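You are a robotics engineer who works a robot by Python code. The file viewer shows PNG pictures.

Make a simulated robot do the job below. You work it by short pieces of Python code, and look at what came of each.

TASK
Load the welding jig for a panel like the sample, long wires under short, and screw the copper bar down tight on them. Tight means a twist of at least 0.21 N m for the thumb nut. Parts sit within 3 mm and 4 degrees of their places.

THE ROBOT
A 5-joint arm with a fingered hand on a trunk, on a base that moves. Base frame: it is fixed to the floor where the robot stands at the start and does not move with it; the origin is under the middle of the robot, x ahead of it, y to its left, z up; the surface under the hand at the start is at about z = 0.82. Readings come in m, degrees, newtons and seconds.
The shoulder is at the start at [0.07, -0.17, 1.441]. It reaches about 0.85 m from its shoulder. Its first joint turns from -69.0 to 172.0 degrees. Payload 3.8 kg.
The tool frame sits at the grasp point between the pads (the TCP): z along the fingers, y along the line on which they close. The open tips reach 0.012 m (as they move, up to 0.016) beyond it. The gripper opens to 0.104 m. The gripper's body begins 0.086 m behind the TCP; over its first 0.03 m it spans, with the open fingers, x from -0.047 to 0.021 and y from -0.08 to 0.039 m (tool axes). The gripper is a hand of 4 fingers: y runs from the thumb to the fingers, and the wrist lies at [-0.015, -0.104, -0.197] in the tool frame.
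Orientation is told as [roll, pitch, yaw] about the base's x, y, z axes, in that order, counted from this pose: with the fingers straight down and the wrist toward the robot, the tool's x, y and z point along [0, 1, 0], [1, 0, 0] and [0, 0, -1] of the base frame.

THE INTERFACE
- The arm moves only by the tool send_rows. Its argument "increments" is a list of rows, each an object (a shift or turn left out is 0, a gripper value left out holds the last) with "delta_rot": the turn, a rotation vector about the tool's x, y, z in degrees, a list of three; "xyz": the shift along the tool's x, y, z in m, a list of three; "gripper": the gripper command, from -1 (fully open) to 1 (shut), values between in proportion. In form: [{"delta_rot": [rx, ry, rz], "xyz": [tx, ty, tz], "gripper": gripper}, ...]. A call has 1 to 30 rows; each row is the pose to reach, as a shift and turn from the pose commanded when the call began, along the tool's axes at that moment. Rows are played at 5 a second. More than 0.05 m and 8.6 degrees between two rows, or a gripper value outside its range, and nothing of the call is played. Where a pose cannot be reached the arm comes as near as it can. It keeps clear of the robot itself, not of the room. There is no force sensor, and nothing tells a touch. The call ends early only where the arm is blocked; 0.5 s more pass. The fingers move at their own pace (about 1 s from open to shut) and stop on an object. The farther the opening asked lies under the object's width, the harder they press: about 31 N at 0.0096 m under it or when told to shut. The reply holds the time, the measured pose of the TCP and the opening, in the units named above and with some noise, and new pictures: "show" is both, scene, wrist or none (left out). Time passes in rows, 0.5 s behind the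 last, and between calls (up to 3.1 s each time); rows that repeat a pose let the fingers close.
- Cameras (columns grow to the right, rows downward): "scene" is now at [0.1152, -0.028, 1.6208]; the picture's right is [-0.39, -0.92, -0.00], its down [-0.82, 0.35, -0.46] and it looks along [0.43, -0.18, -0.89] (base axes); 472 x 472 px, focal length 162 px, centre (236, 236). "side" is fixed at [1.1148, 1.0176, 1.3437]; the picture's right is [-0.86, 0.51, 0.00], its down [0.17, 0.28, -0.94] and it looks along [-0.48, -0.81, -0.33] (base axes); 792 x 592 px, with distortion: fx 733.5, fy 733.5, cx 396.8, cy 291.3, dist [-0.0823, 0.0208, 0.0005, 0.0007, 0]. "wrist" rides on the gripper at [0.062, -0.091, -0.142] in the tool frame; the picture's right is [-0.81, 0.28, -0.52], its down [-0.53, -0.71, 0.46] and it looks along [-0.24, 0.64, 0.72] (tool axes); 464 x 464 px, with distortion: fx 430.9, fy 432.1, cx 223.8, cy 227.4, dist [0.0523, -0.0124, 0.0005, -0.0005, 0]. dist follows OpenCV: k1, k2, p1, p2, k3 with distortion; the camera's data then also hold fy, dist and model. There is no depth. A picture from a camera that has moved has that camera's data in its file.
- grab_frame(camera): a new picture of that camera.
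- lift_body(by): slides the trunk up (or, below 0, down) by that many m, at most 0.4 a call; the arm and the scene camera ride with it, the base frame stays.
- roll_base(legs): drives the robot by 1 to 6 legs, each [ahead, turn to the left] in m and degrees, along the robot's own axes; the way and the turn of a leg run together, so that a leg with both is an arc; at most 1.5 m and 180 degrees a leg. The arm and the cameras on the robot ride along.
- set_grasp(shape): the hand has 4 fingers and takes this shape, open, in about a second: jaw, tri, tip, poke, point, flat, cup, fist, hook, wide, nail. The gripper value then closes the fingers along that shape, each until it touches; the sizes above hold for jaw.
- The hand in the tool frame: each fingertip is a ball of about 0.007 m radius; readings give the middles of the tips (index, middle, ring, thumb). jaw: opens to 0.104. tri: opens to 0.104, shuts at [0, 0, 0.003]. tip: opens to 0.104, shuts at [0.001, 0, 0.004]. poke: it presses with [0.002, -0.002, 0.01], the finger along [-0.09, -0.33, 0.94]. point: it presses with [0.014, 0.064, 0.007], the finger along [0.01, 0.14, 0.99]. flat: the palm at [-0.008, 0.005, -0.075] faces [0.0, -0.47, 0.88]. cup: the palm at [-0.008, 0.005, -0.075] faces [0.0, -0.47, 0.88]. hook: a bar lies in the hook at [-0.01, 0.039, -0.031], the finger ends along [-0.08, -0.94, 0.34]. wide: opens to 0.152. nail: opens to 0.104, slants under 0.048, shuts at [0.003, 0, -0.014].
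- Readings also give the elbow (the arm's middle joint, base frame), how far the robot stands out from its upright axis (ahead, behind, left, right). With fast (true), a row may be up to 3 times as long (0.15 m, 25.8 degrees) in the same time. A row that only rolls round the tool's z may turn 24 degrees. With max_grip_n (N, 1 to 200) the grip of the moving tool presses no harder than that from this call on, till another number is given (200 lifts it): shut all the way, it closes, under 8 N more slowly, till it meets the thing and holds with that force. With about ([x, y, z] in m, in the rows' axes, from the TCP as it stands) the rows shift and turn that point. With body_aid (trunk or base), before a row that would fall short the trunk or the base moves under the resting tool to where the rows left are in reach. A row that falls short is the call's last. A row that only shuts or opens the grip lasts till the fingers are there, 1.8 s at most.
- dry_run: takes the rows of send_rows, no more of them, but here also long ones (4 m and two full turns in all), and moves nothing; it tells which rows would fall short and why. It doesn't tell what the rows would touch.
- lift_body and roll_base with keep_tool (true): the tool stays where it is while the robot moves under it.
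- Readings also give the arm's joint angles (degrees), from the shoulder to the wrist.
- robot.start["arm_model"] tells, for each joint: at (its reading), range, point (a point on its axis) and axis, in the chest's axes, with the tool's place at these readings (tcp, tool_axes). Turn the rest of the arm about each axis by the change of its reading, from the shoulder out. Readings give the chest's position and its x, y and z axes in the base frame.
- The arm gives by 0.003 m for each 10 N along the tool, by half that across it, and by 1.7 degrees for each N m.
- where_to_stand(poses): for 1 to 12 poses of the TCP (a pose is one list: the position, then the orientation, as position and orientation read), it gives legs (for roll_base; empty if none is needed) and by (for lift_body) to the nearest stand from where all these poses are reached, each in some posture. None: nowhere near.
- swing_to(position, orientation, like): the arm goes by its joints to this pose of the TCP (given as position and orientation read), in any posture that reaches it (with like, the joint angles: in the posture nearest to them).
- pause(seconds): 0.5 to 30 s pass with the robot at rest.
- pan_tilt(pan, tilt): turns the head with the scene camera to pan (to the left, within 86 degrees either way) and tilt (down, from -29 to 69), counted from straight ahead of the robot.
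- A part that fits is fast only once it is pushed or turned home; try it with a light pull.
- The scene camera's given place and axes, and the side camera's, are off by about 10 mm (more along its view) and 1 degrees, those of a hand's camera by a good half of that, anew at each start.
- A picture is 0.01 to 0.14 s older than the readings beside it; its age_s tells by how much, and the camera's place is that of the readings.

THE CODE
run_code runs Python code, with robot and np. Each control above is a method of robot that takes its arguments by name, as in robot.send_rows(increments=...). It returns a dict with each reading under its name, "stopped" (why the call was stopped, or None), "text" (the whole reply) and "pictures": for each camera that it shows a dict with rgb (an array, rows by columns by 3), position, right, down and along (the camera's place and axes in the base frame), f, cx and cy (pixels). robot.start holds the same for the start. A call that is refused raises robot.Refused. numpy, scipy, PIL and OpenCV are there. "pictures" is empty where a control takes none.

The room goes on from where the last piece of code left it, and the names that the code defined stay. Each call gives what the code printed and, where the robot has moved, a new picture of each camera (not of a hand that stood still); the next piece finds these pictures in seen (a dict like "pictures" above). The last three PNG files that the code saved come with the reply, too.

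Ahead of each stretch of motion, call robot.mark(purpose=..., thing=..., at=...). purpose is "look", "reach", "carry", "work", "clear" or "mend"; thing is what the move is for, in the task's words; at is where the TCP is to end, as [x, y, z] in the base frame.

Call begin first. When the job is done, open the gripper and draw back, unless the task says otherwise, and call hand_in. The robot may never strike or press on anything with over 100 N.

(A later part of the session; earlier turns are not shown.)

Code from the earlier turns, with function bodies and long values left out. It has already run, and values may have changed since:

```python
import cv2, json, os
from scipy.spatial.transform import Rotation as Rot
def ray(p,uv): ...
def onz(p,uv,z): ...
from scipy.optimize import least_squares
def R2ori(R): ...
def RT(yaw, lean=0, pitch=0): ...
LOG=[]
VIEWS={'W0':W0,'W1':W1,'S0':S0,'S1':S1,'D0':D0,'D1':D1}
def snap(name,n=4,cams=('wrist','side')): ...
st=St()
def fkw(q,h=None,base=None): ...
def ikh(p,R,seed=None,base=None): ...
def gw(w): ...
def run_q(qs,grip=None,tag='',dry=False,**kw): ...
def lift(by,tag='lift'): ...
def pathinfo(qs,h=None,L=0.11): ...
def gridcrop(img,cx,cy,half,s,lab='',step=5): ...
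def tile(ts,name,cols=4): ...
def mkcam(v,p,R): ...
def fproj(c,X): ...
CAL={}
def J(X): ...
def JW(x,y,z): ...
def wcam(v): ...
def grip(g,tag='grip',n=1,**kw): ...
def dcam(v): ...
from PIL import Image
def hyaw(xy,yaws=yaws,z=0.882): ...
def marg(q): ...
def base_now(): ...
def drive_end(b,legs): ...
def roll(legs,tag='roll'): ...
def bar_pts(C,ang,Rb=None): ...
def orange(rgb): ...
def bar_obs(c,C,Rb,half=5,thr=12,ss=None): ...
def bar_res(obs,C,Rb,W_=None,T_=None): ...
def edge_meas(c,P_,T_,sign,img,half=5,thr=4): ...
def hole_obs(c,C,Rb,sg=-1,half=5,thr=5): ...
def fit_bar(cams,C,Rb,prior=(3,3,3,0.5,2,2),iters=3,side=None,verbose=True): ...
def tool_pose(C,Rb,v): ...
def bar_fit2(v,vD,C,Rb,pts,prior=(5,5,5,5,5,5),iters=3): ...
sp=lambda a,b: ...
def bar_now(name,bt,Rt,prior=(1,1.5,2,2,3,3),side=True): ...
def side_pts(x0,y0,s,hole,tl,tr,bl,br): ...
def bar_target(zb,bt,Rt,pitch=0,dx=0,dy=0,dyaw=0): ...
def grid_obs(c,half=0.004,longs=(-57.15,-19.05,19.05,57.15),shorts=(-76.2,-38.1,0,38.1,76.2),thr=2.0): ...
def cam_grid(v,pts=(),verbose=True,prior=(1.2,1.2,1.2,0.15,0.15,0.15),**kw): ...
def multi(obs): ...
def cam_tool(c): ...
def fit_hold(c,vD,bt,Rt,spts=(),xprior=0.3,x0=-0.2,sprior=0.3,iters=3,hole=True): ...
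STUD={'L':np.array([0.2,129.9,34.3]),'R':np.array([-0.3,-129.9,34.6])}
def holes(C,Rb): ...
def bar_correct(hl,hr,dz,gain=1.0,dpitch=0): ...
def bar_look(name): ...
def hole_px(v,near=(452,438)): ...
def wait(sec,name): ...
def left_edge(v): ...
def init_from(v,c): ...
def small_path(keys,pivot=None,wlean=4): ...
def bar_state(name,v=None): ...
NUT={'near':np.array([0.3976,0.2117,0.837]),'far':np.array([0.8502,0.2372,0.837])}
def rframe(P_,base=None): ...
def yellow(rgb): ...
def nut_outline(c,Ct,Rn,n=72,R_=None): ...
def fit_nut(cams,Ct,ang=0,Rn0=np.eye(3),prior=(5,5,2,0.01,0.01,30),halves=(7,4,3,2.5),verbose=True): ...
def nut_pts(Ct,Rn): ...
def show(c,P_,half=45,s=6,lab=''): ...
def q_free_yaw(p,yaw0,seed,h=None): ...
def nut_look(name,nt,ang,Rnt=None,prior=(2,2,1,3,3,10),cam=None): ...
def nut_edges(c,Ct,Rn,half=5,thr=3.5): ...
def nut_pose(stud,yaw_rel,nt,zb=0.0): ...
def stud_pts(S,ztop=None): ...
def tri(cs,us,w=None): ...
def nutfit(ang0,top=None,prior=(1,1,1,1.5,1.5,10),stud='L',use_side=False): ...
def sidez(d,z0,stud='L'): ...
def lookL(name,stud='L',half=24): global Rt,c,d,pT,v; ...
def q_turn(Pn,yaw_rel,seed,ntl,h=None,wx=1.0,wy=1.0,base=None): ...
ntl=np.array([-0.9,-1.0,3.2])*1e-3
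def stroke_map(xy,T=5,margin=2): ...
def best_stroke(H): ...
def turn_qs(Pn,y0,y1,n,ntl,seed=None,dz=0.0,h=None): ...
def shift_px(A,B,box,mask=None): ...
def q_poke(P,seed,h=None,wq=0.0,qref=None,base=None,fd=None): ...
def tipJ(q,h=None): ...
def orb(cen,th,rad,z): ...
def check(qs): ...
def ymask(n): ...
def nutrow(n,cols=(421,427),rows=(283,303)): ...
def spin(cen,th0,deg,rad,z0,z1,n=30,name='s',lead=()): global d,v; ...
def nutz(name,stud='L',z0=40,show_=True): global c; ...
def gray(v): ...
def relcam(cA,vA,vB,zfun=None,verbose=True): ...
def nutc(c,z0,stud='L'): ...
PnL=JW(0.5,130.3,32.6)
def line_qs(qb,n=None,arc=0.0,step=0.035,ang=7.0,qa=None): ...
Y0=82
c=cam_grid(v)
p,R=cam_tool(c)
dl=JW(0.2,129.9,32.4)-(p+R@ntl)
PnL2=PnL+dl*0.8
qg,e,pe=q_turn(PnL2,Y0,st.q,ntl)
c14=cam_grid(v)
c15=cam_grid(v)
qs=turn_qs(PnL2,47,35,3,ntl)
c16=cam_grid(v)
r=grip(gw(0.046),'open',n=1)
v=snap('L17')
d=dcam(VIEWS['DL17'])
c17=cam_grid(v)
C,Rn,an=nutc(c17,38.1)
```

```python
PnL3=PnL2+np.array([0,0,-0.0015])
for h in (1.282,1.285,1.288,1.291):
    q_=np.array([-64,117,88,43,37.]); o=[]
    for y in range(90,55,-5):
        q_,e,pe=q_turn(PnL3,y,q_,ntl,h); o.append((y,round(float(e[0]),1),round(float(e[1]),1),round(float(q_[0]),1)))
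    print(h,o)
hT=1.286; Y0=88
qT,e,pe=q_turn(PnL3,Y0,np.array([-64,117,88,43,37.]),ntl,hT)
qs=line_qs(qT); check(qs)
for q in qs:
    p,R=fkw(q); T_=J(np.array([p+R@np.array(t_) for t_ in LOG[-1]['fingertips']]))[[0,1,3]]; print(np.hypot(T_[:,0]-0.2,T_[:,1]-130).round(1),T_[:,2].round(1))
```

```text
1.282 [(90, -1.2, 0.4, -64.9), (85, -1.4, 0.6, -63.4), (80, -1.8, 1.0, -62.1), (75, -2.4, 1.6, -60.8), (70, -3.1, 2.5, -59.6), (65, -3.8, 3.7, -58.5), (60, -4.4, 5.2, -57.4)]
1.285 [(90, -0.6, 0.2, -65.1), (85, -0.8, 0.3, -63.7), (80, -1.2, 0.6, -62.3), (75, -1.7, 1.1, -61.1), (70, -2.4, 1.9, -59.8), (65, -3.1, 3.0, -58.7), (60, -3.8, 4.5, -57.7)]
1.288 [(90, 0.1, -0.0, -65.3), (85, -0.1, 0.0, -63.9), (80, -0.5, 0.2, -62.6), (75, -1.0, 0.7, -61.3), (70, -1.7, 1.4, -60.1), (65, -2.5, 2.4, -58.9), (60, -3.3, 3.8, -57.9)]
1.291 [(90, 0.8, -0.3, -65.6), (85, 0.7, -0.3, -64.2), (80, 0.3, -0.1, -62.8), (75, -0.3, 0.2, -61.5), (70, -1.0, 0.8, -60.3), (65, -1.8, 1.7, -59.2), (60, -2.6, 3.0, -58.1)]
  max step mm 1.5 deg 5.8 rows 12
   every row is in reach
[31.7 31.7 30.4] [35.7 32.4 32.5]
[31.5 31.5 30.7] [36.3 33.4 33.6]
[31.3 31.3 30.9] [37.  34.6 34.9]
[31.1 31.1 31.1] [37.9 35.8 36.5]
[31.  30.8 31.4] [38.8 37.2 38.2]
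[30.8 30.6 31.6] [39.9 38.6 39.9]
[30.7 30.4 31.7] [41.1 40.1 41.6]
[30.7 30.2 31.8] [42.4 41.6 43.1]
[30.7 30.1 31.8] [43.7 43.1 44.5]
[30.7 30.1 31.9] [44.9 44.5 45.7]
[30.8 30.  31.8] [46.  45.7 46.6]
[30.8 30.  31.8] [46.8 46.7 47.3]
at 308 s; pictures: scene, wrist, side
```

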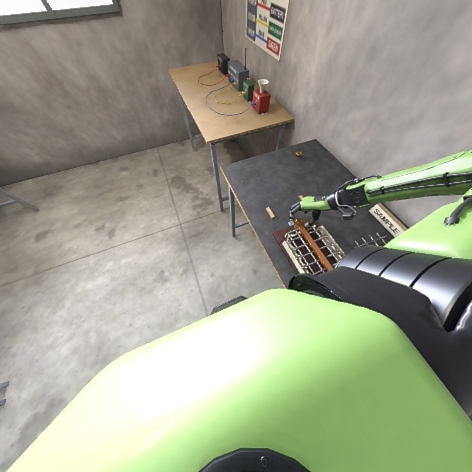

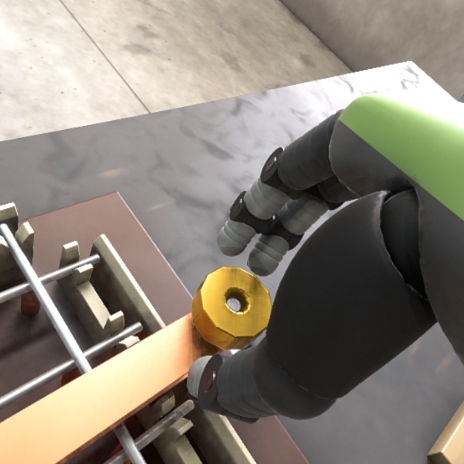

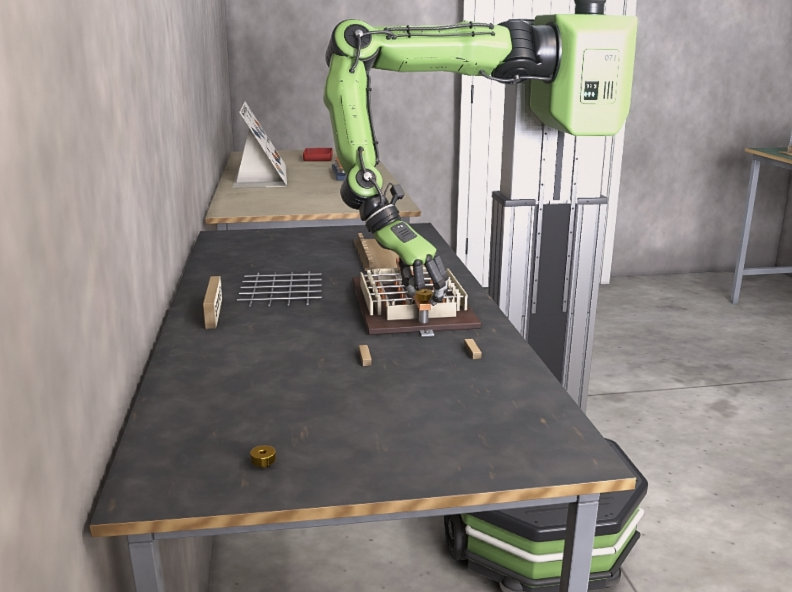

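```python
robot.mark(purpose='reach',thing='thumb nut',at=[float(x) for x in fkw(qT,hT)[0]])
run_q(qs,tag='turn back'); lift(hT-st.h,'down')
def state(name,z0=38.1,stud='L'):
    global v,d,c
    v=snap(name); d=dcam(VIEWS['D'+name]); c=cam_grid(v,verbose=False); C,Rn,an=nutc(c,z0,stud); p,R=cam_tool(c); pc,Rc=fkw(st.q)
    S_=JW(STUD[stud][0],STUD[stud][1],z0-5.7)
    print('  cam-cmd mm',((p-pc)*1e3).round(1),'deg',np.degrees(Rot.from_matrix(R@Rc.T).as_rotvec()).round(2),'rim middle in tool',(R.T@(S_-p)*1e3).round(1),'tips',(np.array(LOG[-1]['fingertips'])[[0,1,3]]*1e3).round(1).tolist())
    return an%30
state('L18')
Image.fromarray(gridcrop(v['rgb'],232,305,70,6,step=10)).save('a.png')
```

```text
turn back | t 311.0 stopped None pos [0.4269, -0.0484, 0.9012] ori [0.3, -0.4, 156.2] w 0.0462 q [-64.6, 118.2, 0.0, 87.4, 0.0, 46.1, 38.9] base [-0.0717, -0.2284, 68.2] chest [-0.0759, -0.229, 1.3026]
     meas-cmd mm [-1.9  0.4 -0.6] deg [-0.13  0.08 -0.04] dq [ 0.01  0.14  0.29 -0.24  0.1 ] dh 0.0006 travel [-0.754, 0.186]
down | t 311.9 stopped None pos [0.4274, -0.0486, 0.8861] ori [0.2, -0.4, 156.3] w 0.0462 q [-64.5, 118.1, 0.0, 87.3, 0.0, 46.2, 39.0] base [-0.0717, -0.2284, 68.2] chest [-0.0777, -0.2307, 1.2859]
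     meas-cmd mm [-1.4  0.2  0.3] deg [-0.04  0.04  0.06] dq [ 0.11  0.04  0.19 -0.14  0.2 ] dh -0.0001 travel [-0.738, 0.202]
  nut top [[ -0.21 129.17  39.34]] tilt [-1.   1.3] angle 24.1 err 0.5
  cam-cmd mm [-3.6  0.2 -1. ] deg [-0.02  0.05 -0.  ] rim middle in tool [-1.2 -2.5  0.9] tips [[9.6, 30.1, 3.7], [-9.2, 29.4, 3.8], [0.1, -31.0, 2.8]]
at 312 s; pictures: scene, wrist, side, a.png
```

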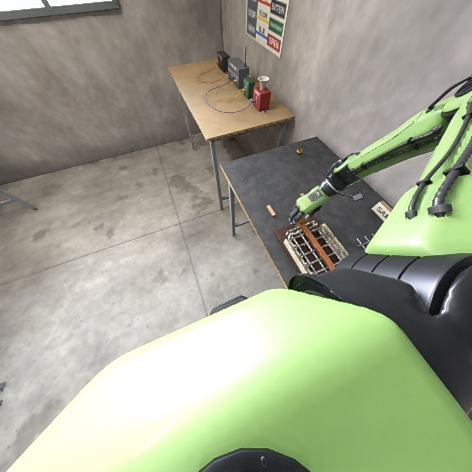

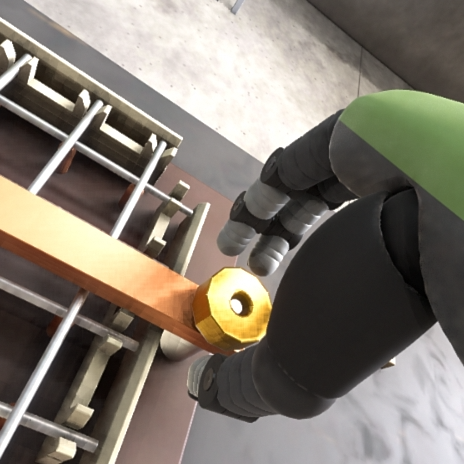

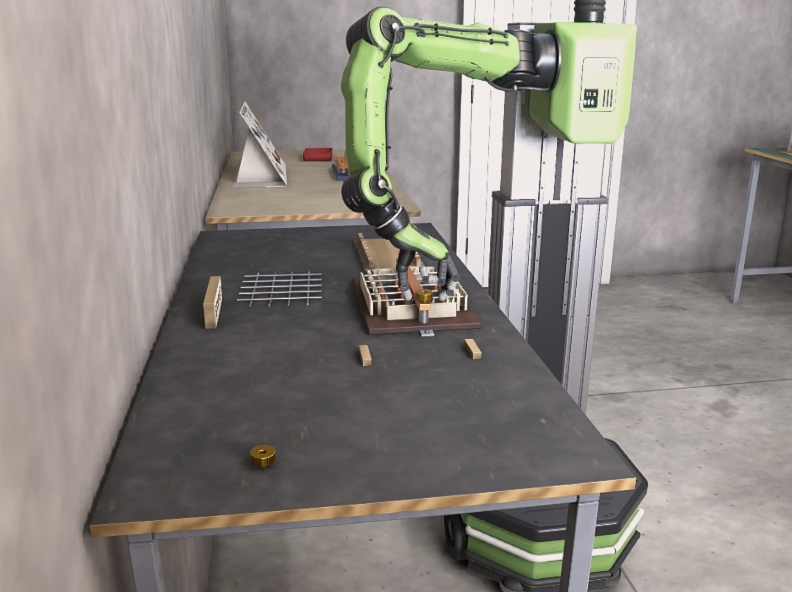

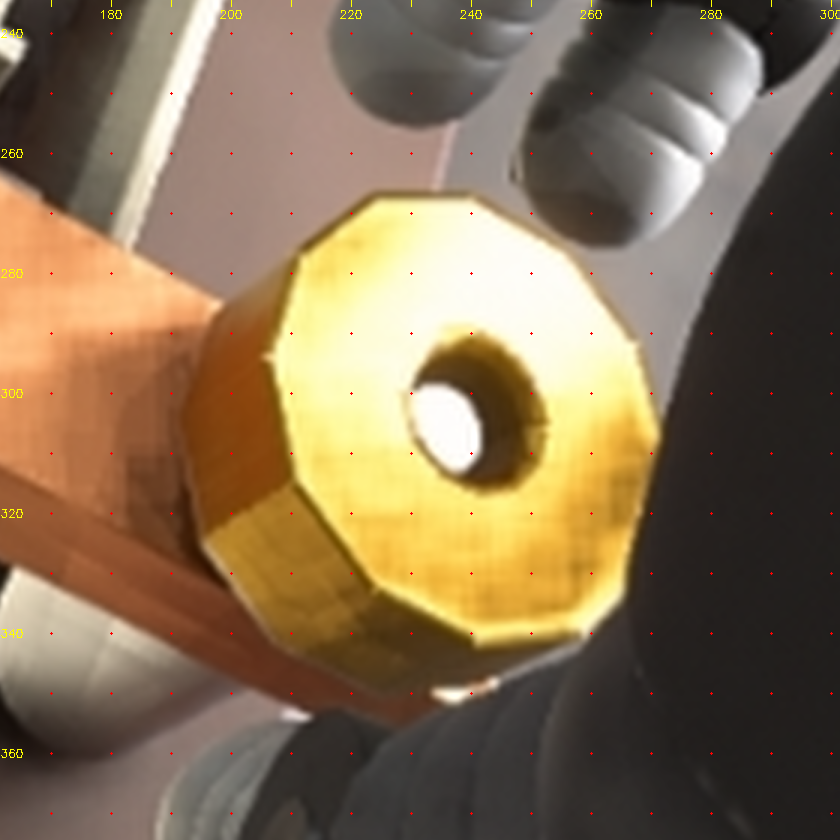

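```python
robot.mark(purpose='work',thing='thumb nut',at=[float(x) for x in fkw(st.q)[0]])
r=run_q([st.q]*6,grip=1.0,tag='pinch',max_grip_n=26); state('L19')
qs=turn_qs(PnL3,Y0,Y0-20,4,ntl); check(qs)
r=run_q(qs,tag='tighten'); state('L20')
print('near end',shift_px(VIEWS['DL7']['rgb'],d['rgb'],(417,304,432,312)),'far end',shift_px(VIEWS['DL7']['rgb'],d['rgb'],(393,255,399,264)))
tile([gridcrop(VIEWS['W'+n]['rgb'],232,305,70,4,n,step=10) for n in('L19','L20')],'a.png',2)
```

```text
pinch | t 314.3 stopped None pos [0.4277, -0.0486, 0.8856] ori [0.2, -0.4, 156.3] w 0.0194 q [-64.5, 118.1, 0.0, 87.4, 0.0, 46.1, 39.0] base [-0.0717, -0.2284, 68.2] chest [-0.0752, -0.2296, 1.2855]
     meas-cmd mm [-1.1  0.2 -0.2] deg [-0.04  0.04  0.06] dq [ 0.11  0.04  0.29 -0.24  0.2 ] dh -0.0005 travel [-0.738, 0.202]
  nut top [[  0.24 129.12  39.71]] tilt [0.1 2. ] angle 26.5 err 0.54
  cam-cmd mm [-3.3  0.2 -1.5] deg [-0.04  0.07 -0.  ] rim middle in tool [-1.1 -2.3  0.4] tips [[9.4, 15.5, 4.0], [-7.7, 16.6, 4.0], [0.3, -20.5, 2.8]]
  tilts [[-0.7, 0.3], [-1.1, 0.7], [-1.8, 1.3], [-2.5, 2.1]]
  max step mm 0.1 deg 5.1 rows 4
   every row is in reach
tighten | t 315.6 stopped None pos [0.4255, -0.0515, 0.8854] ori [2.1, -2.5, 136.8] w 0.0187 q [-59.7, 109.5, 0.0, 91.1, 0.0, 38.5, 51.9] base [-0.0717, -0.2285, 68.2] chest [-0.0754, -0.2315, 1.2872]
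     meas-cmd mm [-3.4 -3.1 -0.5] deg [ 0.04 -0.02  0.6 ] dq [-0.25  0.2   0.39 -0.32 -0.38] dh 0.0012 travel [-0.738, 0.202]
  nut top [[ -0.48 129.65  38.14]] tilt [1.1 1.9] angle 25.6 err 0.65
  cam-cmd mm [-5.  -1.7 -2.6] deg [ 0.   -0.07  0.54] rim middle in tool [-3.8 -2.  -0.9] tips [[9.9, 13.5, 4.5], [-8.3, 17.9, 4.3], [-7.3, -21.0, 1.9]]
near end [-0.01  0.03] far end [-0.    0.01]
at 316 s; pictures: scene, wrist, side, a.png
```

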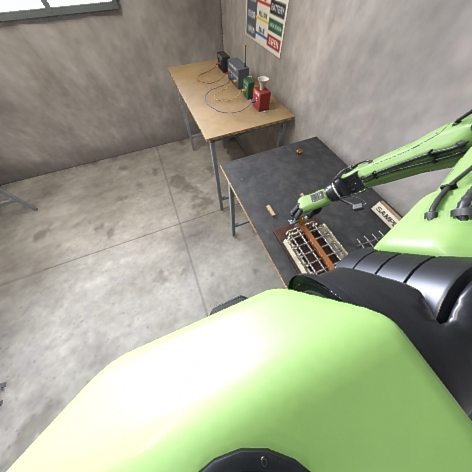

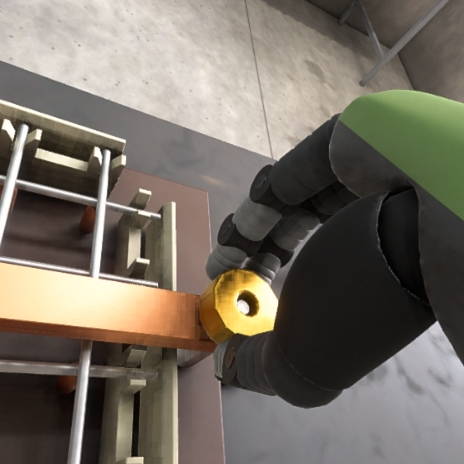

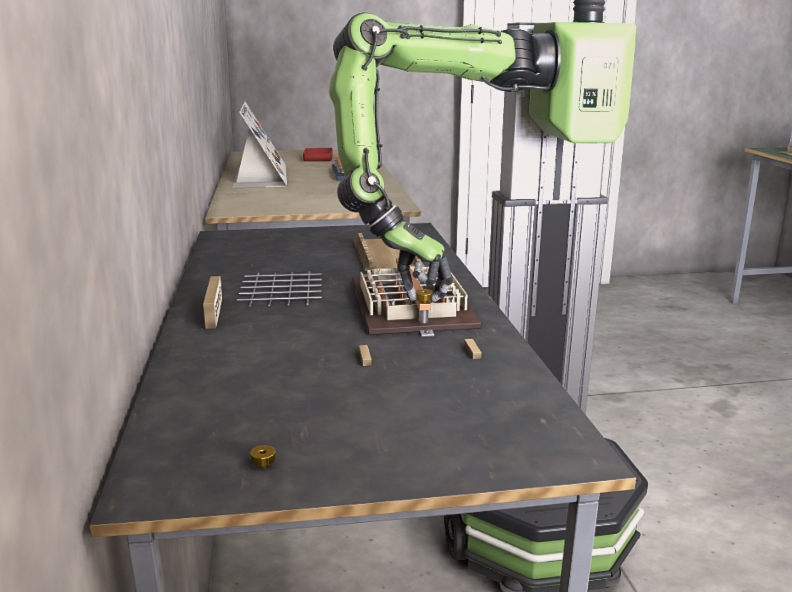

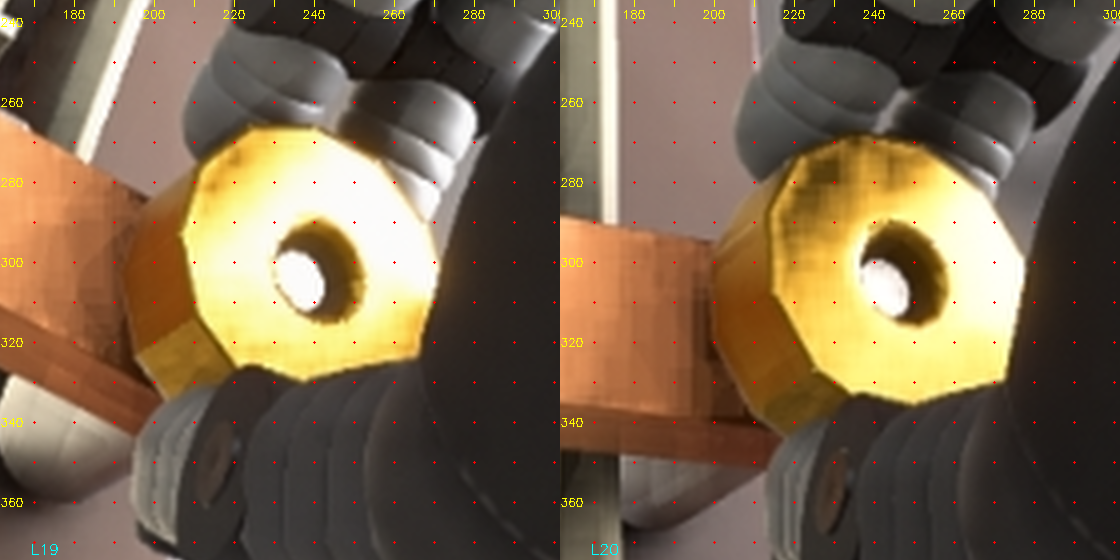

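```python
robot.mark(purpose='clear',thing='thumb nut',at=[float(x) for x in fkw(st.q)[0]+[0,0,0.06]])
c20=c
r=grip(gw(0.05),'open',n=1); state('L21')
def rel_rot(vA,vB):
    gA,gB=gray(vA),gray(vB); m=np.full(gA.shape,255,np.uint8); m[80:430,180:]=0
    pts=cv2.goodFeaturesToTrack(gA,300,0.01,6,mask=m); p2,ok,er=cv2.calcOpticalFlowPyrLK(gA,gB,pts,None,winSize=(15,15),maxLevel=2); ok=ok[:,0]>0
    cA=wcam(vA); P_=[]
    for u in pts[:,0]:
        dv=ray(cA,u)[0]
        if dv[2]>-0.05: P_.append(cA['position']+dv*2.5); continue
        Pj=J(onz(cA,[u],JW(0,0,2)[2]))[0]; Pt=J(onz(cA,[u],0.82))[0]
        P_.append(JW(*Pj) if abs(Pj[1])<150 and abs(Pj[0])<100 else JW(*Pt) if Pt[0]>-170 else cA['position']+dv*min(2.5,cA['position'][2]/-dv[2]))
    P_=np.array(P_); pA,RA=cam_tool(cA)
    def mk(x):
        R_=Rot.from_rotvec(np.radians(x[3:])).as_matrix()@RA; return mkcam(vB,pA+x[:3]*1e-3+R_@CAL['mp'],R_@CAL['mR'])
    s=least_squares(lambda x:(fproj(mk(x),P_[ok])-p2[ok,0]).ravel()/0.15,np.zeros(6),loss='cauchy')
    print('  tool moved mm',s.x[:3].round(2),'deg',s.x[3:].round(3),'n',ok.sum(),'med px',round(float(np.median(np.abs(s.fun))*.15),2)); return s.x,RA
x,RA=rel_rot(VIEWS['WL21'],VIEWS['WL20'])
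def torque(x,RA,stud,z0=32.4):
    e=RA.T@x[:3]; F=RA@(e*np.array([6.67,6.67,3.33])); T=x[3:]/1.7; lev=cam_tool(c)[0]+x[:3]*1e-3-JW(STUD[stud][0],STUD[stud][1],z0)
    print('  force on hand N',F.round(1),'torque about the stud N m',(T+np.cross(lev,F)).round(3))
torque(x,RA,'L')
Image.fromarray(gridcrop(v['rgb'],232,305,70,6,step=10)).save('a.png')
```

```text
open | t 316.9 stopped None pos [0.4266, -0.0496, 0.8854] ori [2.1, -2.4, 136.3] w 0.0493 q [-59.4, 109.3, 0.0, 91.2, 0.0, 38.3, 52.2] base [-0.0717, -0.2284, 68.3] chest [-0.0747, -0.2303, 1.286]
     meas-cmd mm [-2.3 -1.2 -0.5] deg [-0.03 -0.09  0.1 ] dq [ 0.05  0.    0.49 -0.52 -0.08] dh 0.0 travel [-0.738, 0.202]
     tips [0.0092, 0.032, 0.0045] [-0.0005, -0.0328, 0.0032]
  nut top [[  0.83 128.09  41.11]] tilt [-2.  1.] angle 25.0 err 0.61
  cam-cmd mm [-4.7  0.3 -2.4] deg [ 0.06 -0.09  0.08] rim middle in tool [-2.2 -3.1 -0.7] tips [[9.2, 32.0, 4.5], [-8.0, 32.1, 4.2], [-0.5, -32.8, 3.2]]
  tool moved mm [-0.3  -2.08 -0.05] deg [-0.067 -0.025  0.481] n 152 med px 0.18
  force on hand N [ -2.  -13.9  -0.1] torque about the stud N m [-0.047 -0.014  0.337]
at 317 s; pictures: scene, wrist, side, a.png
```

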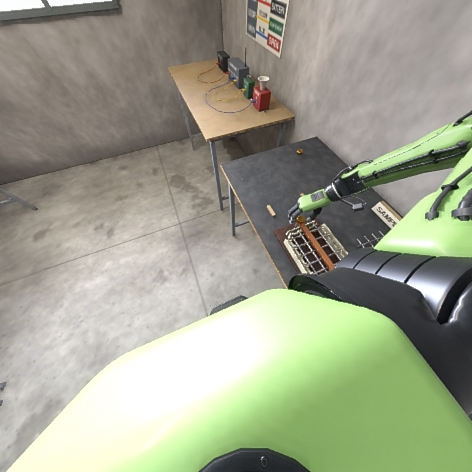

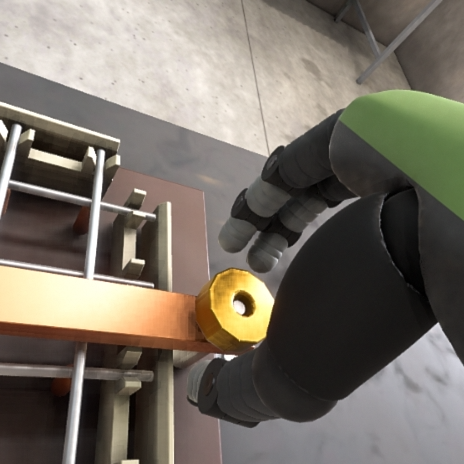

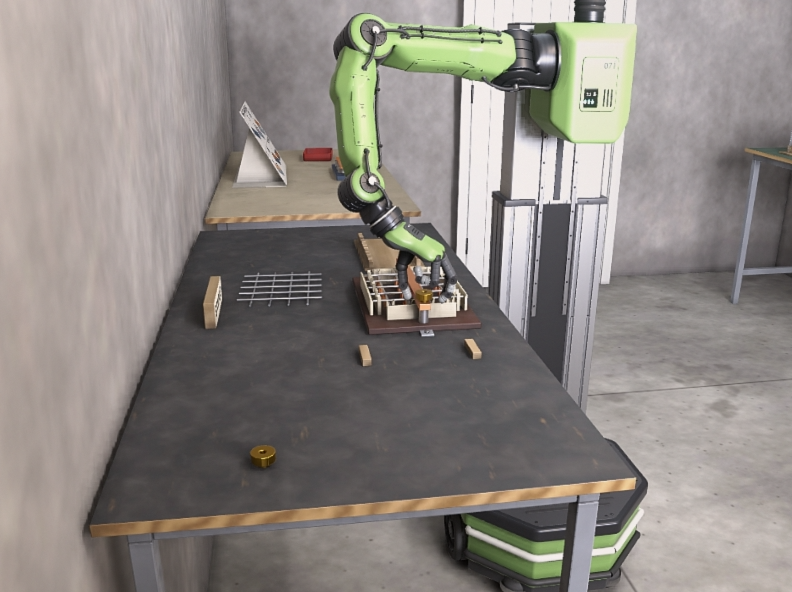

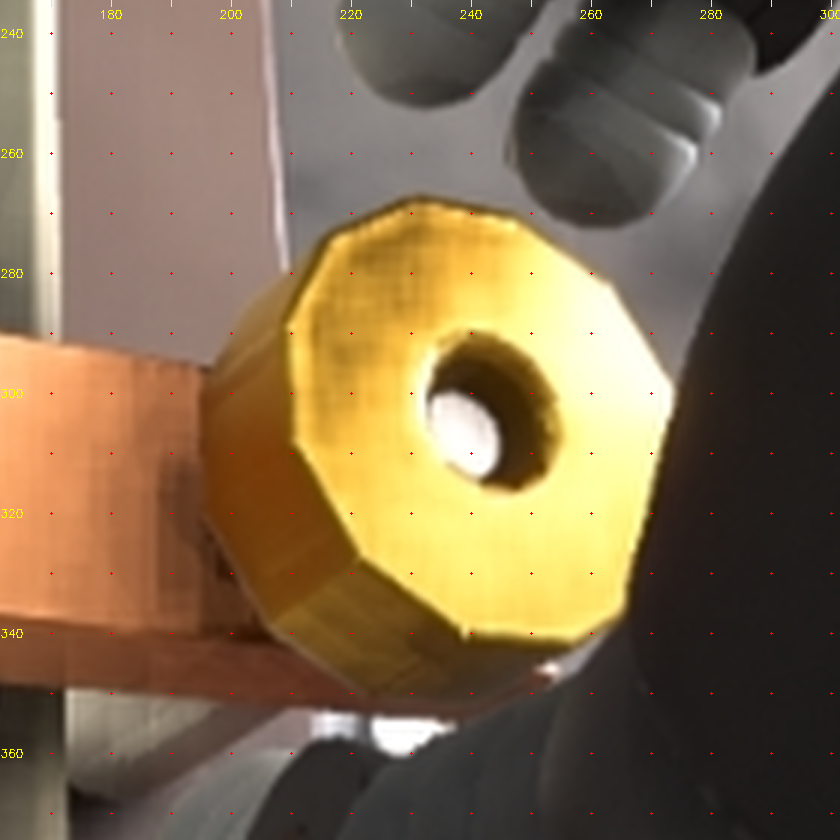

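```python
print(NUT,J(NUT['far']))
Pf=np.array(NUT['far']); 
def base_at(yj): 
    dd=(yj-J(np.r_[st.base[:2],0])[0,1])*1e-3; return np.r_[st.base[:2]+dd*np.array([np.cos(np.radians(st.base[2])),np.sin(np.radians(st.base[2]))]),st.base[2]]
ys=np.arange(-30,100,10)
for yj in (100,130,160,190,220,250):
    b=base_at(yj); xy=rframe(Pf,b); H,Q=hyaw(xy,ys,z=0.8345); print(yj,xy.round(3)); 
    for y,h,q in zip(ys,H,Q):
        if not np.isnan(h): print('    yaw',y,'h',round(h,3),q.round(0))
```

```text
{'near': array([0.3979, 0.2122, 0.8371]), 'far': array([0.8502, 0.2372, 0.837 ])} [[288.5766 550.4164 -14.5349]]
100 [ 0.454 -0.687]
    yaw -20 h 1.147 [-59. 110.  54.  23. 127.]
    yaw -10 h 1.115 [-56. 110.  50.  34. 118.]
    yaw 0 h 1.069 [-53. 111.  42.  48. 111.]
130 [ 0.424 -0.687]
    yaw -30 h 1.196 [-63. 108.  61.  10. 133.]
    yaw -20 h 1.175 [-58. 105.  58.  20. 122.]
    yaw -10 h 1.151 [-55. 105.  53.  30. 113.]
    yaw 0 h 1.118 [-53. 105.  47.  43. 106.]
    yaw 10 h 1.066 [-51. 108.  39.  57. 100.]
160 [ 0.394 -0.687]
    yaw -30 h 1.217 [-61. 103.  64.   8. 128.]
    yaw -20 h 1.201 [-57. 101.  61.  17. 117.]
    yaw -10 h 1.181 [-54. 100.  56.  28. 108.]
    yaw 0 h 1.154 [-53. 101.  51.  39. 101.]
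    yaw 10 h 1.117 [-52. 103.  44.  52.  95.]
    yaw 20 h 1.056 [-51. 106.  34.  68.  90.]
190 [ 0.364 -0.687]
    yaw -30 h 1.236 [-59.  98.  66.   7. 123.]
    yaw -20 h 1.224 [-56.  96.  62.  16. 112.]
    yaw -10 h 1.207 [-54.  95.  58.  26. 104.]
    yaw 0 h 1.185 [-53.  96.  52.  38.  96.]
    yaw 10 h 1.154 [-53.  98.  46.  50.  90.]
    yaw 20 h 1.111 [-52. 101.  39.  63.  85.]
    yaw 30 h 1.032 [-52. 106.  27.  82.  82.]
220 [ 0.334 -0.687]
    yaw -30 h 1.256 [-58.  92.  67.   6. 117.]
    yaw -20 h 1.246 [-55.  91.  63.  16. 107.]
    yaw -10 h 1.231 [-54.  91.  58.  26.  99.]
    yaw 0 h 1.211 [-53.  92.  53.  37.  92.]
    yaw 10 h 1.183 [-53.  94.  48.  48.  86.]
    yaw 20 h 1.148 [-53.  97.  41.  61.  81.]
    yaw 30 h 1.098 [-54. 100.  33.  74.  76.]
250 [ 0.304 -0.687]
    yaw -30 h 1.276 [-56.  87.  67.   6. 112.]
    yaw -20 h 1.267 [-54.  86.  62.  16. 102.]
    yaw -10 h 1.253 [-53.  87.  58.  26.  95.]
    yaw 0 h 1.233 [-53.  88.  53.  37.  88.]
    yaw 10 h 1.208 [-53.  90.  48.  48.  82.]
    yaw 20 h 1.176 [-54.  93.  43.  59.  77.]
    yaw 30 h 1.136 [-55.  96.  36.  72.  72.]
    yaw 40 h 1.077 [-56. 100.  27.  87.  67.]
at 317 s; pictures: none, as the robot has not moved
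```

```python
lift(0.04,'rise')
bF=base_at(175); RF=RT(bF[2]-10); PF=np.r_[Pf[:2],0.8345]-RF@np.array([-0.9e-3,-1.0e-3,0])
robot.mark(purpose='reach',thing='thumb nut',at=[float(x) for x in PF])
dd=(175-J(np.r_[st.base[:2],0])[0,1])*1e-3; print(dd)
r=roll([(dd,0)])
print(r['stands out'],r['elbow'])
```

```text
rise | t 318.0 stopped None pos [0.4272, -0.0492, 0.9234] ori [2.0, -2.5, 136.2] w 0.0493 q [-59.5, 109.2, 0.0, 91.2, 0.0, 38.3, 52.1] base [-0.0717, -0.2284, 68.2] chest [-0.0751, -0.2302, 1.3261]
     meas-cmd mm [-1.7 -0.8 -2.5] deg [ 0.11 -0.09 -0.  ] dq [-0.05 -0.1   0.49 -0.52 -0.18] dh 0.0001 travel [-0.778, 0.162]
0.39745041084774846
roll | t 320.9 stopped None pos [0.5756, 0.3206, 0.9269] ori [2.4, -2.5, 136.1] w 0.0493 q [-59.5, 109.3, 0.0, 91.1, 0.0, 38.5, 52.3] base [0.0698, 0.1384, 68.4] chest [0.0725, 0.1409, 1.3265]
  base [ 0.0725  0.1409 68.1805] jig [-399.9355  176.1945] -0.35
   time: 320.9
[0.411, 0.272, 0.309, 0.576] [0.5928, 0.1272, 1.3589]
at 321 s; pictures: scene, wrist, side
```

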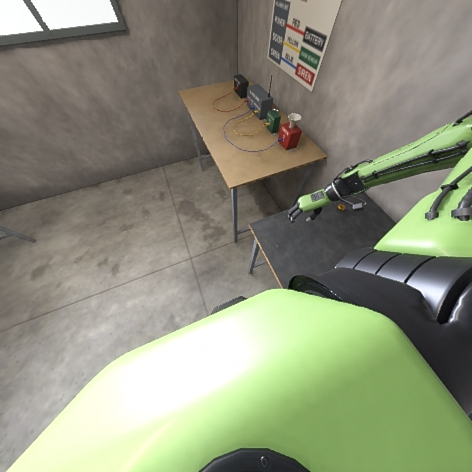

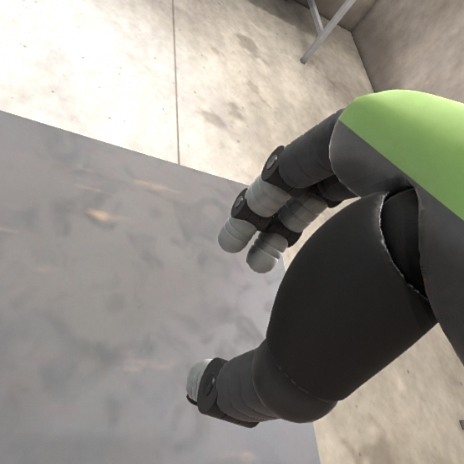

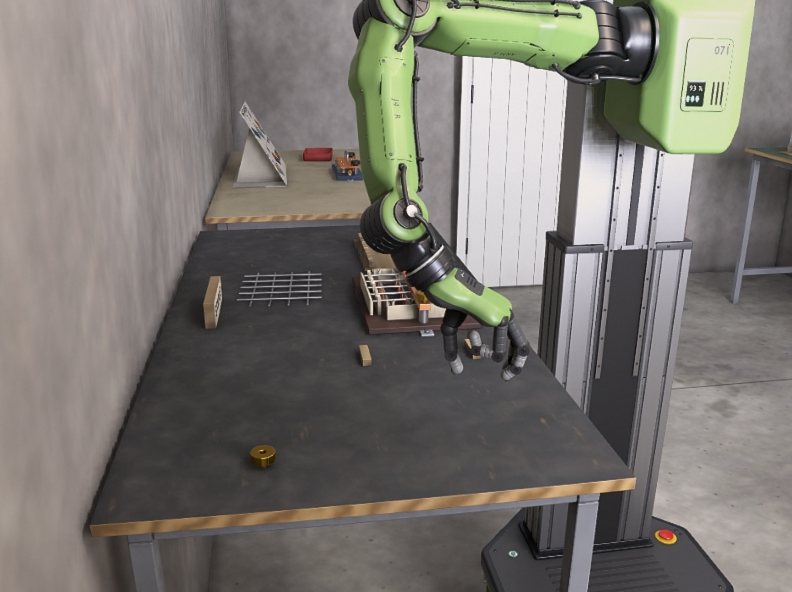

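```python
RF=RT(st.base[2]-10); PF=np.r_[Pf[:2],0.8345]-RF@np.array([-0.9e-3,-1.0e-3,0])
qF,hF=ikh(PF,RF,np.array([-54,98,57,27,106.])); print(qF,hF)
qs=line_qs(qF,step=0.035,ang=7); info=pathinfo(qs,L=0.02); print(np.array(qs).round(0)); print(info[:,[2,5,6,7]].round(3)); check(qs)
```

```text
[-54.2476  97.7757  57.2816  26.6725 105.8484] 1.1951534166689677
[[-59. 108.  89.  40.  54.]
 [-59. 107.  87.  41.  57.]
 [-58. 106.  84.  43.  60.]
 [-58. 105.  81.  44.  64.]
 [-57. 104.  78.  45.  68.]
 [-57. 103.  75.  45.  73.]
 [-56. 102.  72.  45.  77.]
 [-56. 101.  69.  44.  81.]
 [-55. 100.  66.  43.  86.]
 [-55.  99.  63.  41.  90.]
 [-55.  99.  62.  39.  93.]
 [-54.  98.  60.  36.  97.]
 [-54.  98.  59.  34. 100.]
 [-54.  98.  58.  31. 102.]
 [-54.  98.  58.  29. 104.]
 [-54.  98.  57.  27. 106.]]
[[  0.927   3.033  -2.606 133.369]
 [  0.929   4.106  -2.598 129.865]
 [  0.931   5.268  -2.39  125.654]
 [  0.933   6.388  -1.937 120.801]
 [  0.936   7.318  -1.252 115.397]
 [  0.939   7.93   -0.403 109.556]
 [  0.942   8.141   0.493 103.408]
 [  0.946   7.933   1.309  97.094]
 [  0.949   7.344   1.927  90.768]
 [  0.952   6.456   2.272  84.591]
 [  0.955   5.373   2.318  78.722]
 [  0.958   4.197   2.091  73.308]
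 [  0.96    3.015   1.656  68.471]
 [  0.962   1.892   1.103  64.305]
 [  0.964   0.875   0.524  60.866]
 [  0.965  -0.      0.     58.181]]
  max step mm 24.0 deg 6.4 rows 16
   every row is in reach
at 321 s; pictures: scene, wrist, side
```

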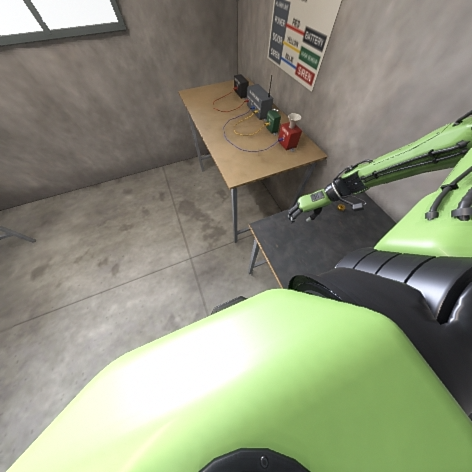

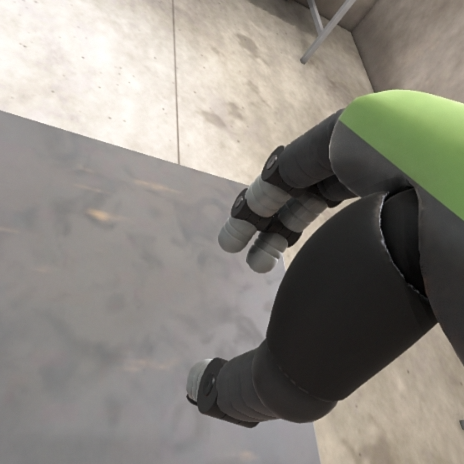

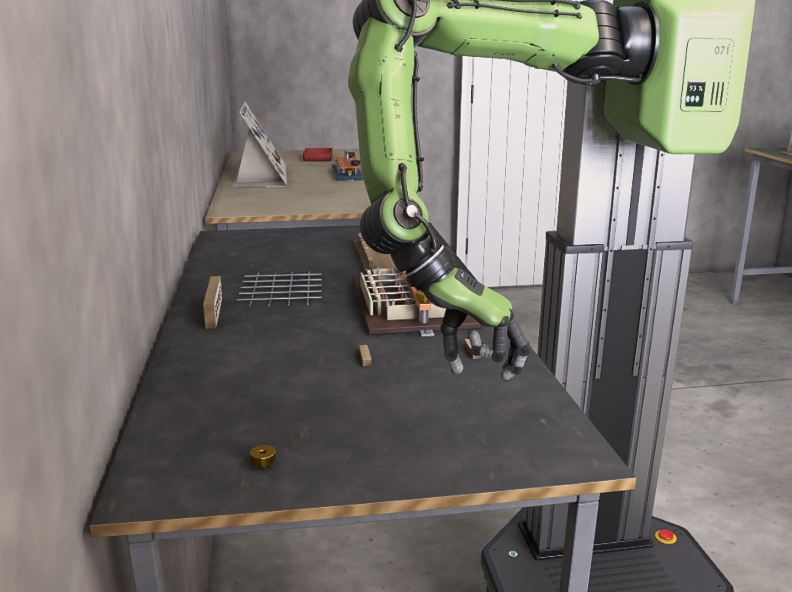

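```python
r=run_q(qs,tag='to far nut'); print([l for l in r['text'].split('\n') if 'reach' in l])
lift(hF+0.028-st.h,'down')
v=snap('F1'); d=dcam(VIEWS['DF1']); c=wcam(v); best=[]
for a0 in (0,10,20):
    C,Rn,an=fit_nut([c],Pf,a0,prior=(4,4,0.3,0.01,0.01,15),verbose=True); best.append(C)
p,R=cam_tool(c); print('nut top in tool',(R.T@(C-p)*1e3).round(1))
Image.fromarray(show(c,nut_pts(C,Rn),80,6)).save('a.png')
Image.fromarray(show(d,np.r_[nut_pts(C,Rn),[p+R@np.array(t_) for t_ in LOG[-1]['fingertips']]],60,8)).save('b.png')
```

```text
to far nut | t 324.6 stopped None pos [0.8485, 0.2388, 0.9639] ori [0.2, 0.0, 58.5] w 0.0493 q [-54.2, 97.8, 0.0, 57.2, 0.0, 27.2, 105.8] base [0.0698, 0.1383, 68.4] chest [0.0735, 0.1405, 1.3245]
     meas-cmd mm [-1.5  0.3 -1.4] deg [0.1  0.17 0.32] dq [ 0.05  0.02 -0.08  0.53 -0.05] dh -0.0015 travel [-0.779, 0.161]
[]
down | t 326.4 stopped None pos [0.8475, 0.2378, 0.8626] ori [0.2, 0.1, 58.1] w 0.0493 q [-54.3, 97.8, 0.0, 57.5, 0.0, 26.5, 106.1] base [0.0698, 0.1383, 68.4] chest [0.0713, 0.1407, 1.2242]
     meas-cmd mm [-2.5 -0.7  0.1] deg [ 0.02  0.22 -0.08] dq [-0.05  0.02  0.22 -0.17  0.25] dh 0.001 travel [-0.676, 0.264]
  nut [0.8484 0.2355 0.838 ] [-1.82 -1.66  1.01 -0.   -0.    1.62] n 85 med px 0.15
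  nut [0.8483 0.2355 0.8381] [-1.89 -1.67  1.12 -0.   -0.    1.89] n 85 med px 0.14
  nut [0.8482 0.2355 0.8383] [-1.99 -1.74  1.28  0.   -0.   24.72] n 82 med px 0.47
nut top in tool [-2.1 -1.9 24.2]
at 326 s; pictures: scene, wrist, side, a.png, b.png
```

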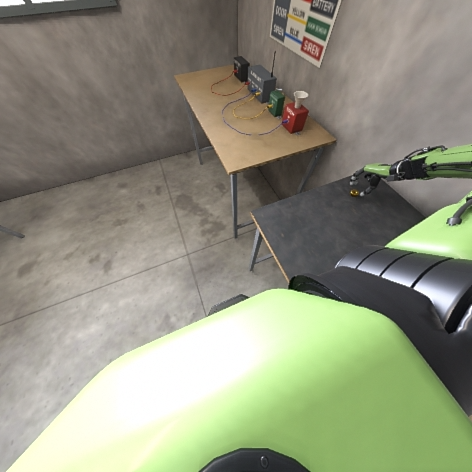

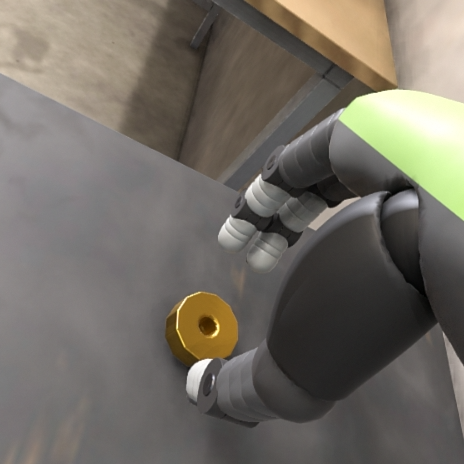

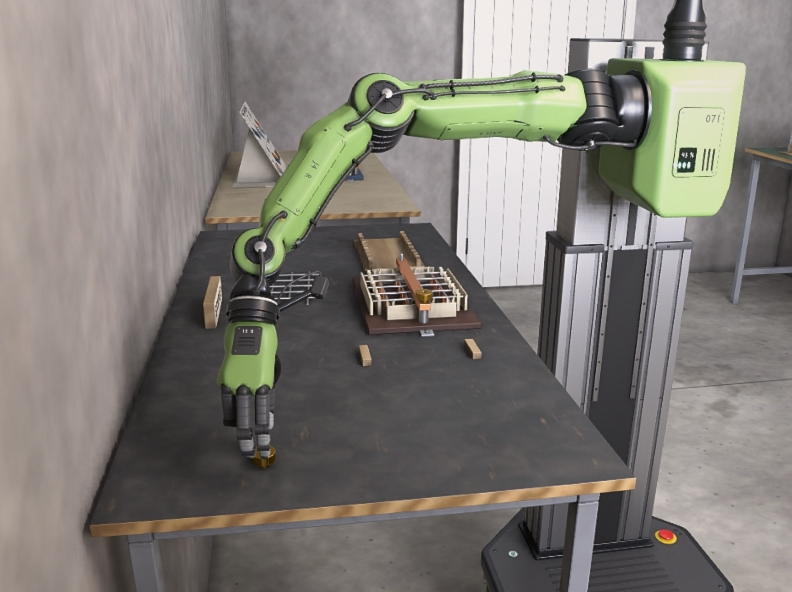

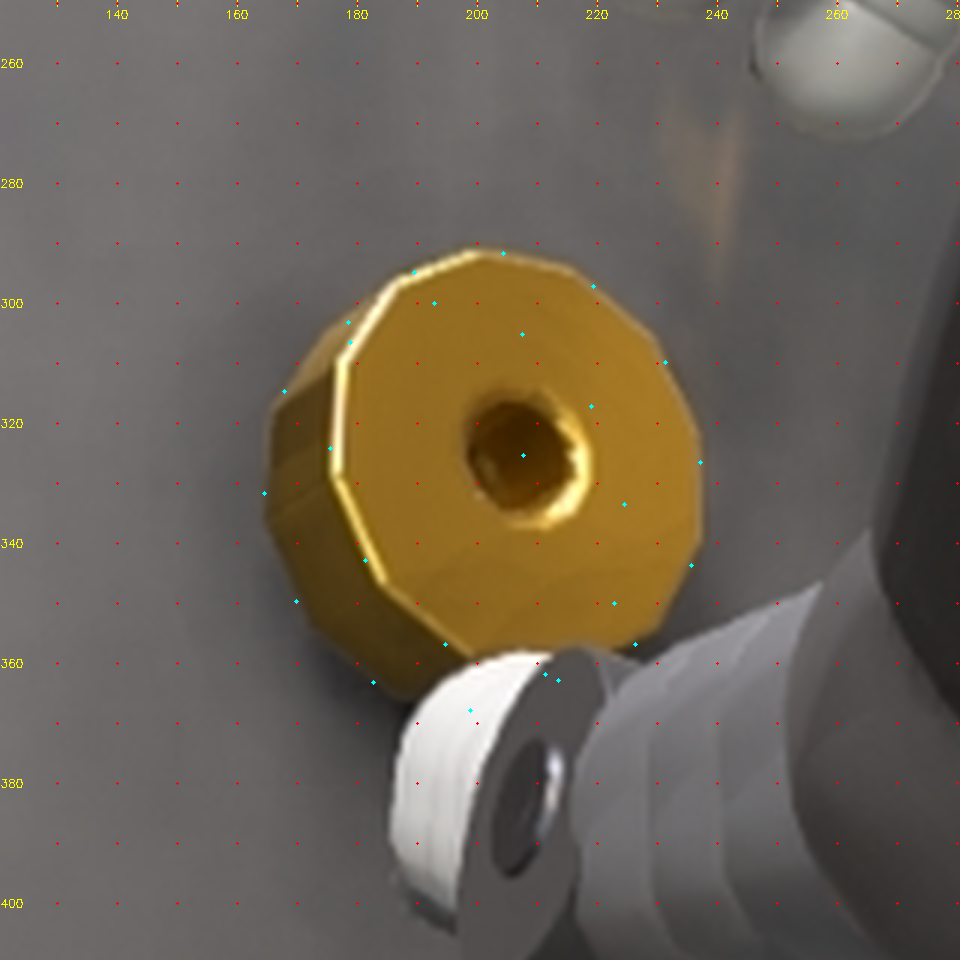

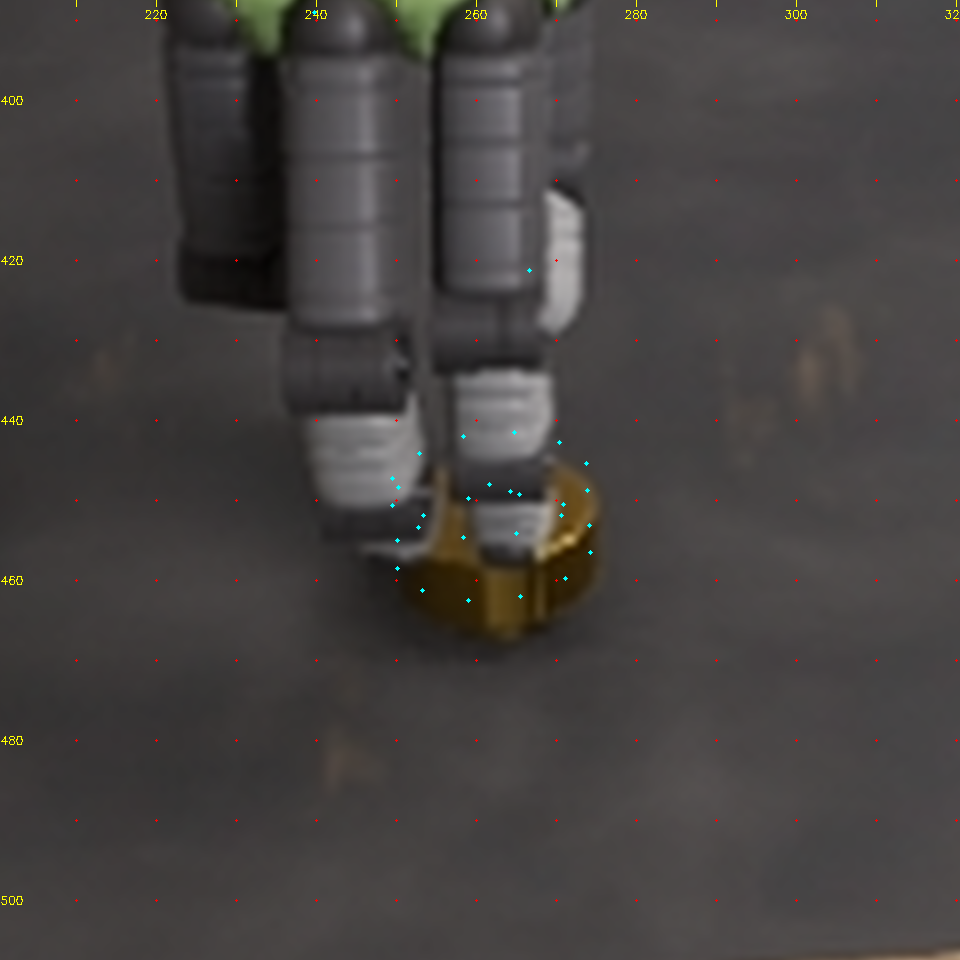

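```python
lift(-0.028,'down')
r=run_q([st.q]*4,grip=1.0,tag='pinch',max_grip_n=8); print(r['fingertips'])
v,nt2,Rnt,a_t=nut_look('F2',[-0.9,-1,-2.6],0); v,nt2,Rnt,a_t=nut_look('F2',[-0.9,-1,-2.6],15)
```

```text
down | t 327.4 stopped None pos [0.8483, 0.2376, 0.8346] ori [0.2, 0.1, 58.1] w 0.0493 q [-54.3, 97.7, 0.0, 57.5, 0.0, 26.5, 106.0] base [0.0698, 0.1383, 68.4] chest [0.0708, 0.1399, 1.1952]
     meas-cmd mm [-1.7 -0.9  0.1] deg [ 0.02  0.22 -0.08] dq [-0.05 -0.08  0.22 -0.17  0.15] dh 0.0 travel [-0.648, 0.292]
pinch | t 329.5 stopped None pos [0.8485, 0.2373, 0.8343] ori [0.2, 0.0, 57.9] w 0.0227 q [-54.3, 97.7, 0.0, 57.5, 0.0, 26.5, 106.0] base [0.0698, 0.1383, 68.4] chest [0.071, 0.1398, 1.1952]
     meas-cmd mm [-1.5 -1.2 -0.2] deg [ 0.11  0.17 -0.28] dq [-0.05 -0.08  0.22 -0.17  0.15] dh 0.0 travel [-0.648, 0.292]
[[0.0092, 0.0165, 0.004], [-0.0079, 0.0171, 0.0044], [-0.025, -0.0064, -0.062], [-0.0006, -0.0239, 0.0036]]
  nut top in tool [-2.91  0.36  0.09] tilt x,y [-1.9 -2.4] angle 4.7 | jig [289.3 549.5 -17.9]
  nut top in tool [-3.65  1.45  2.03] tilt x,y [-3.3 -5.1] angle 24.2 | jig [290.2 550.4 -19.9]
at 329 s; pictures: scene, wrist, side, a.png
```

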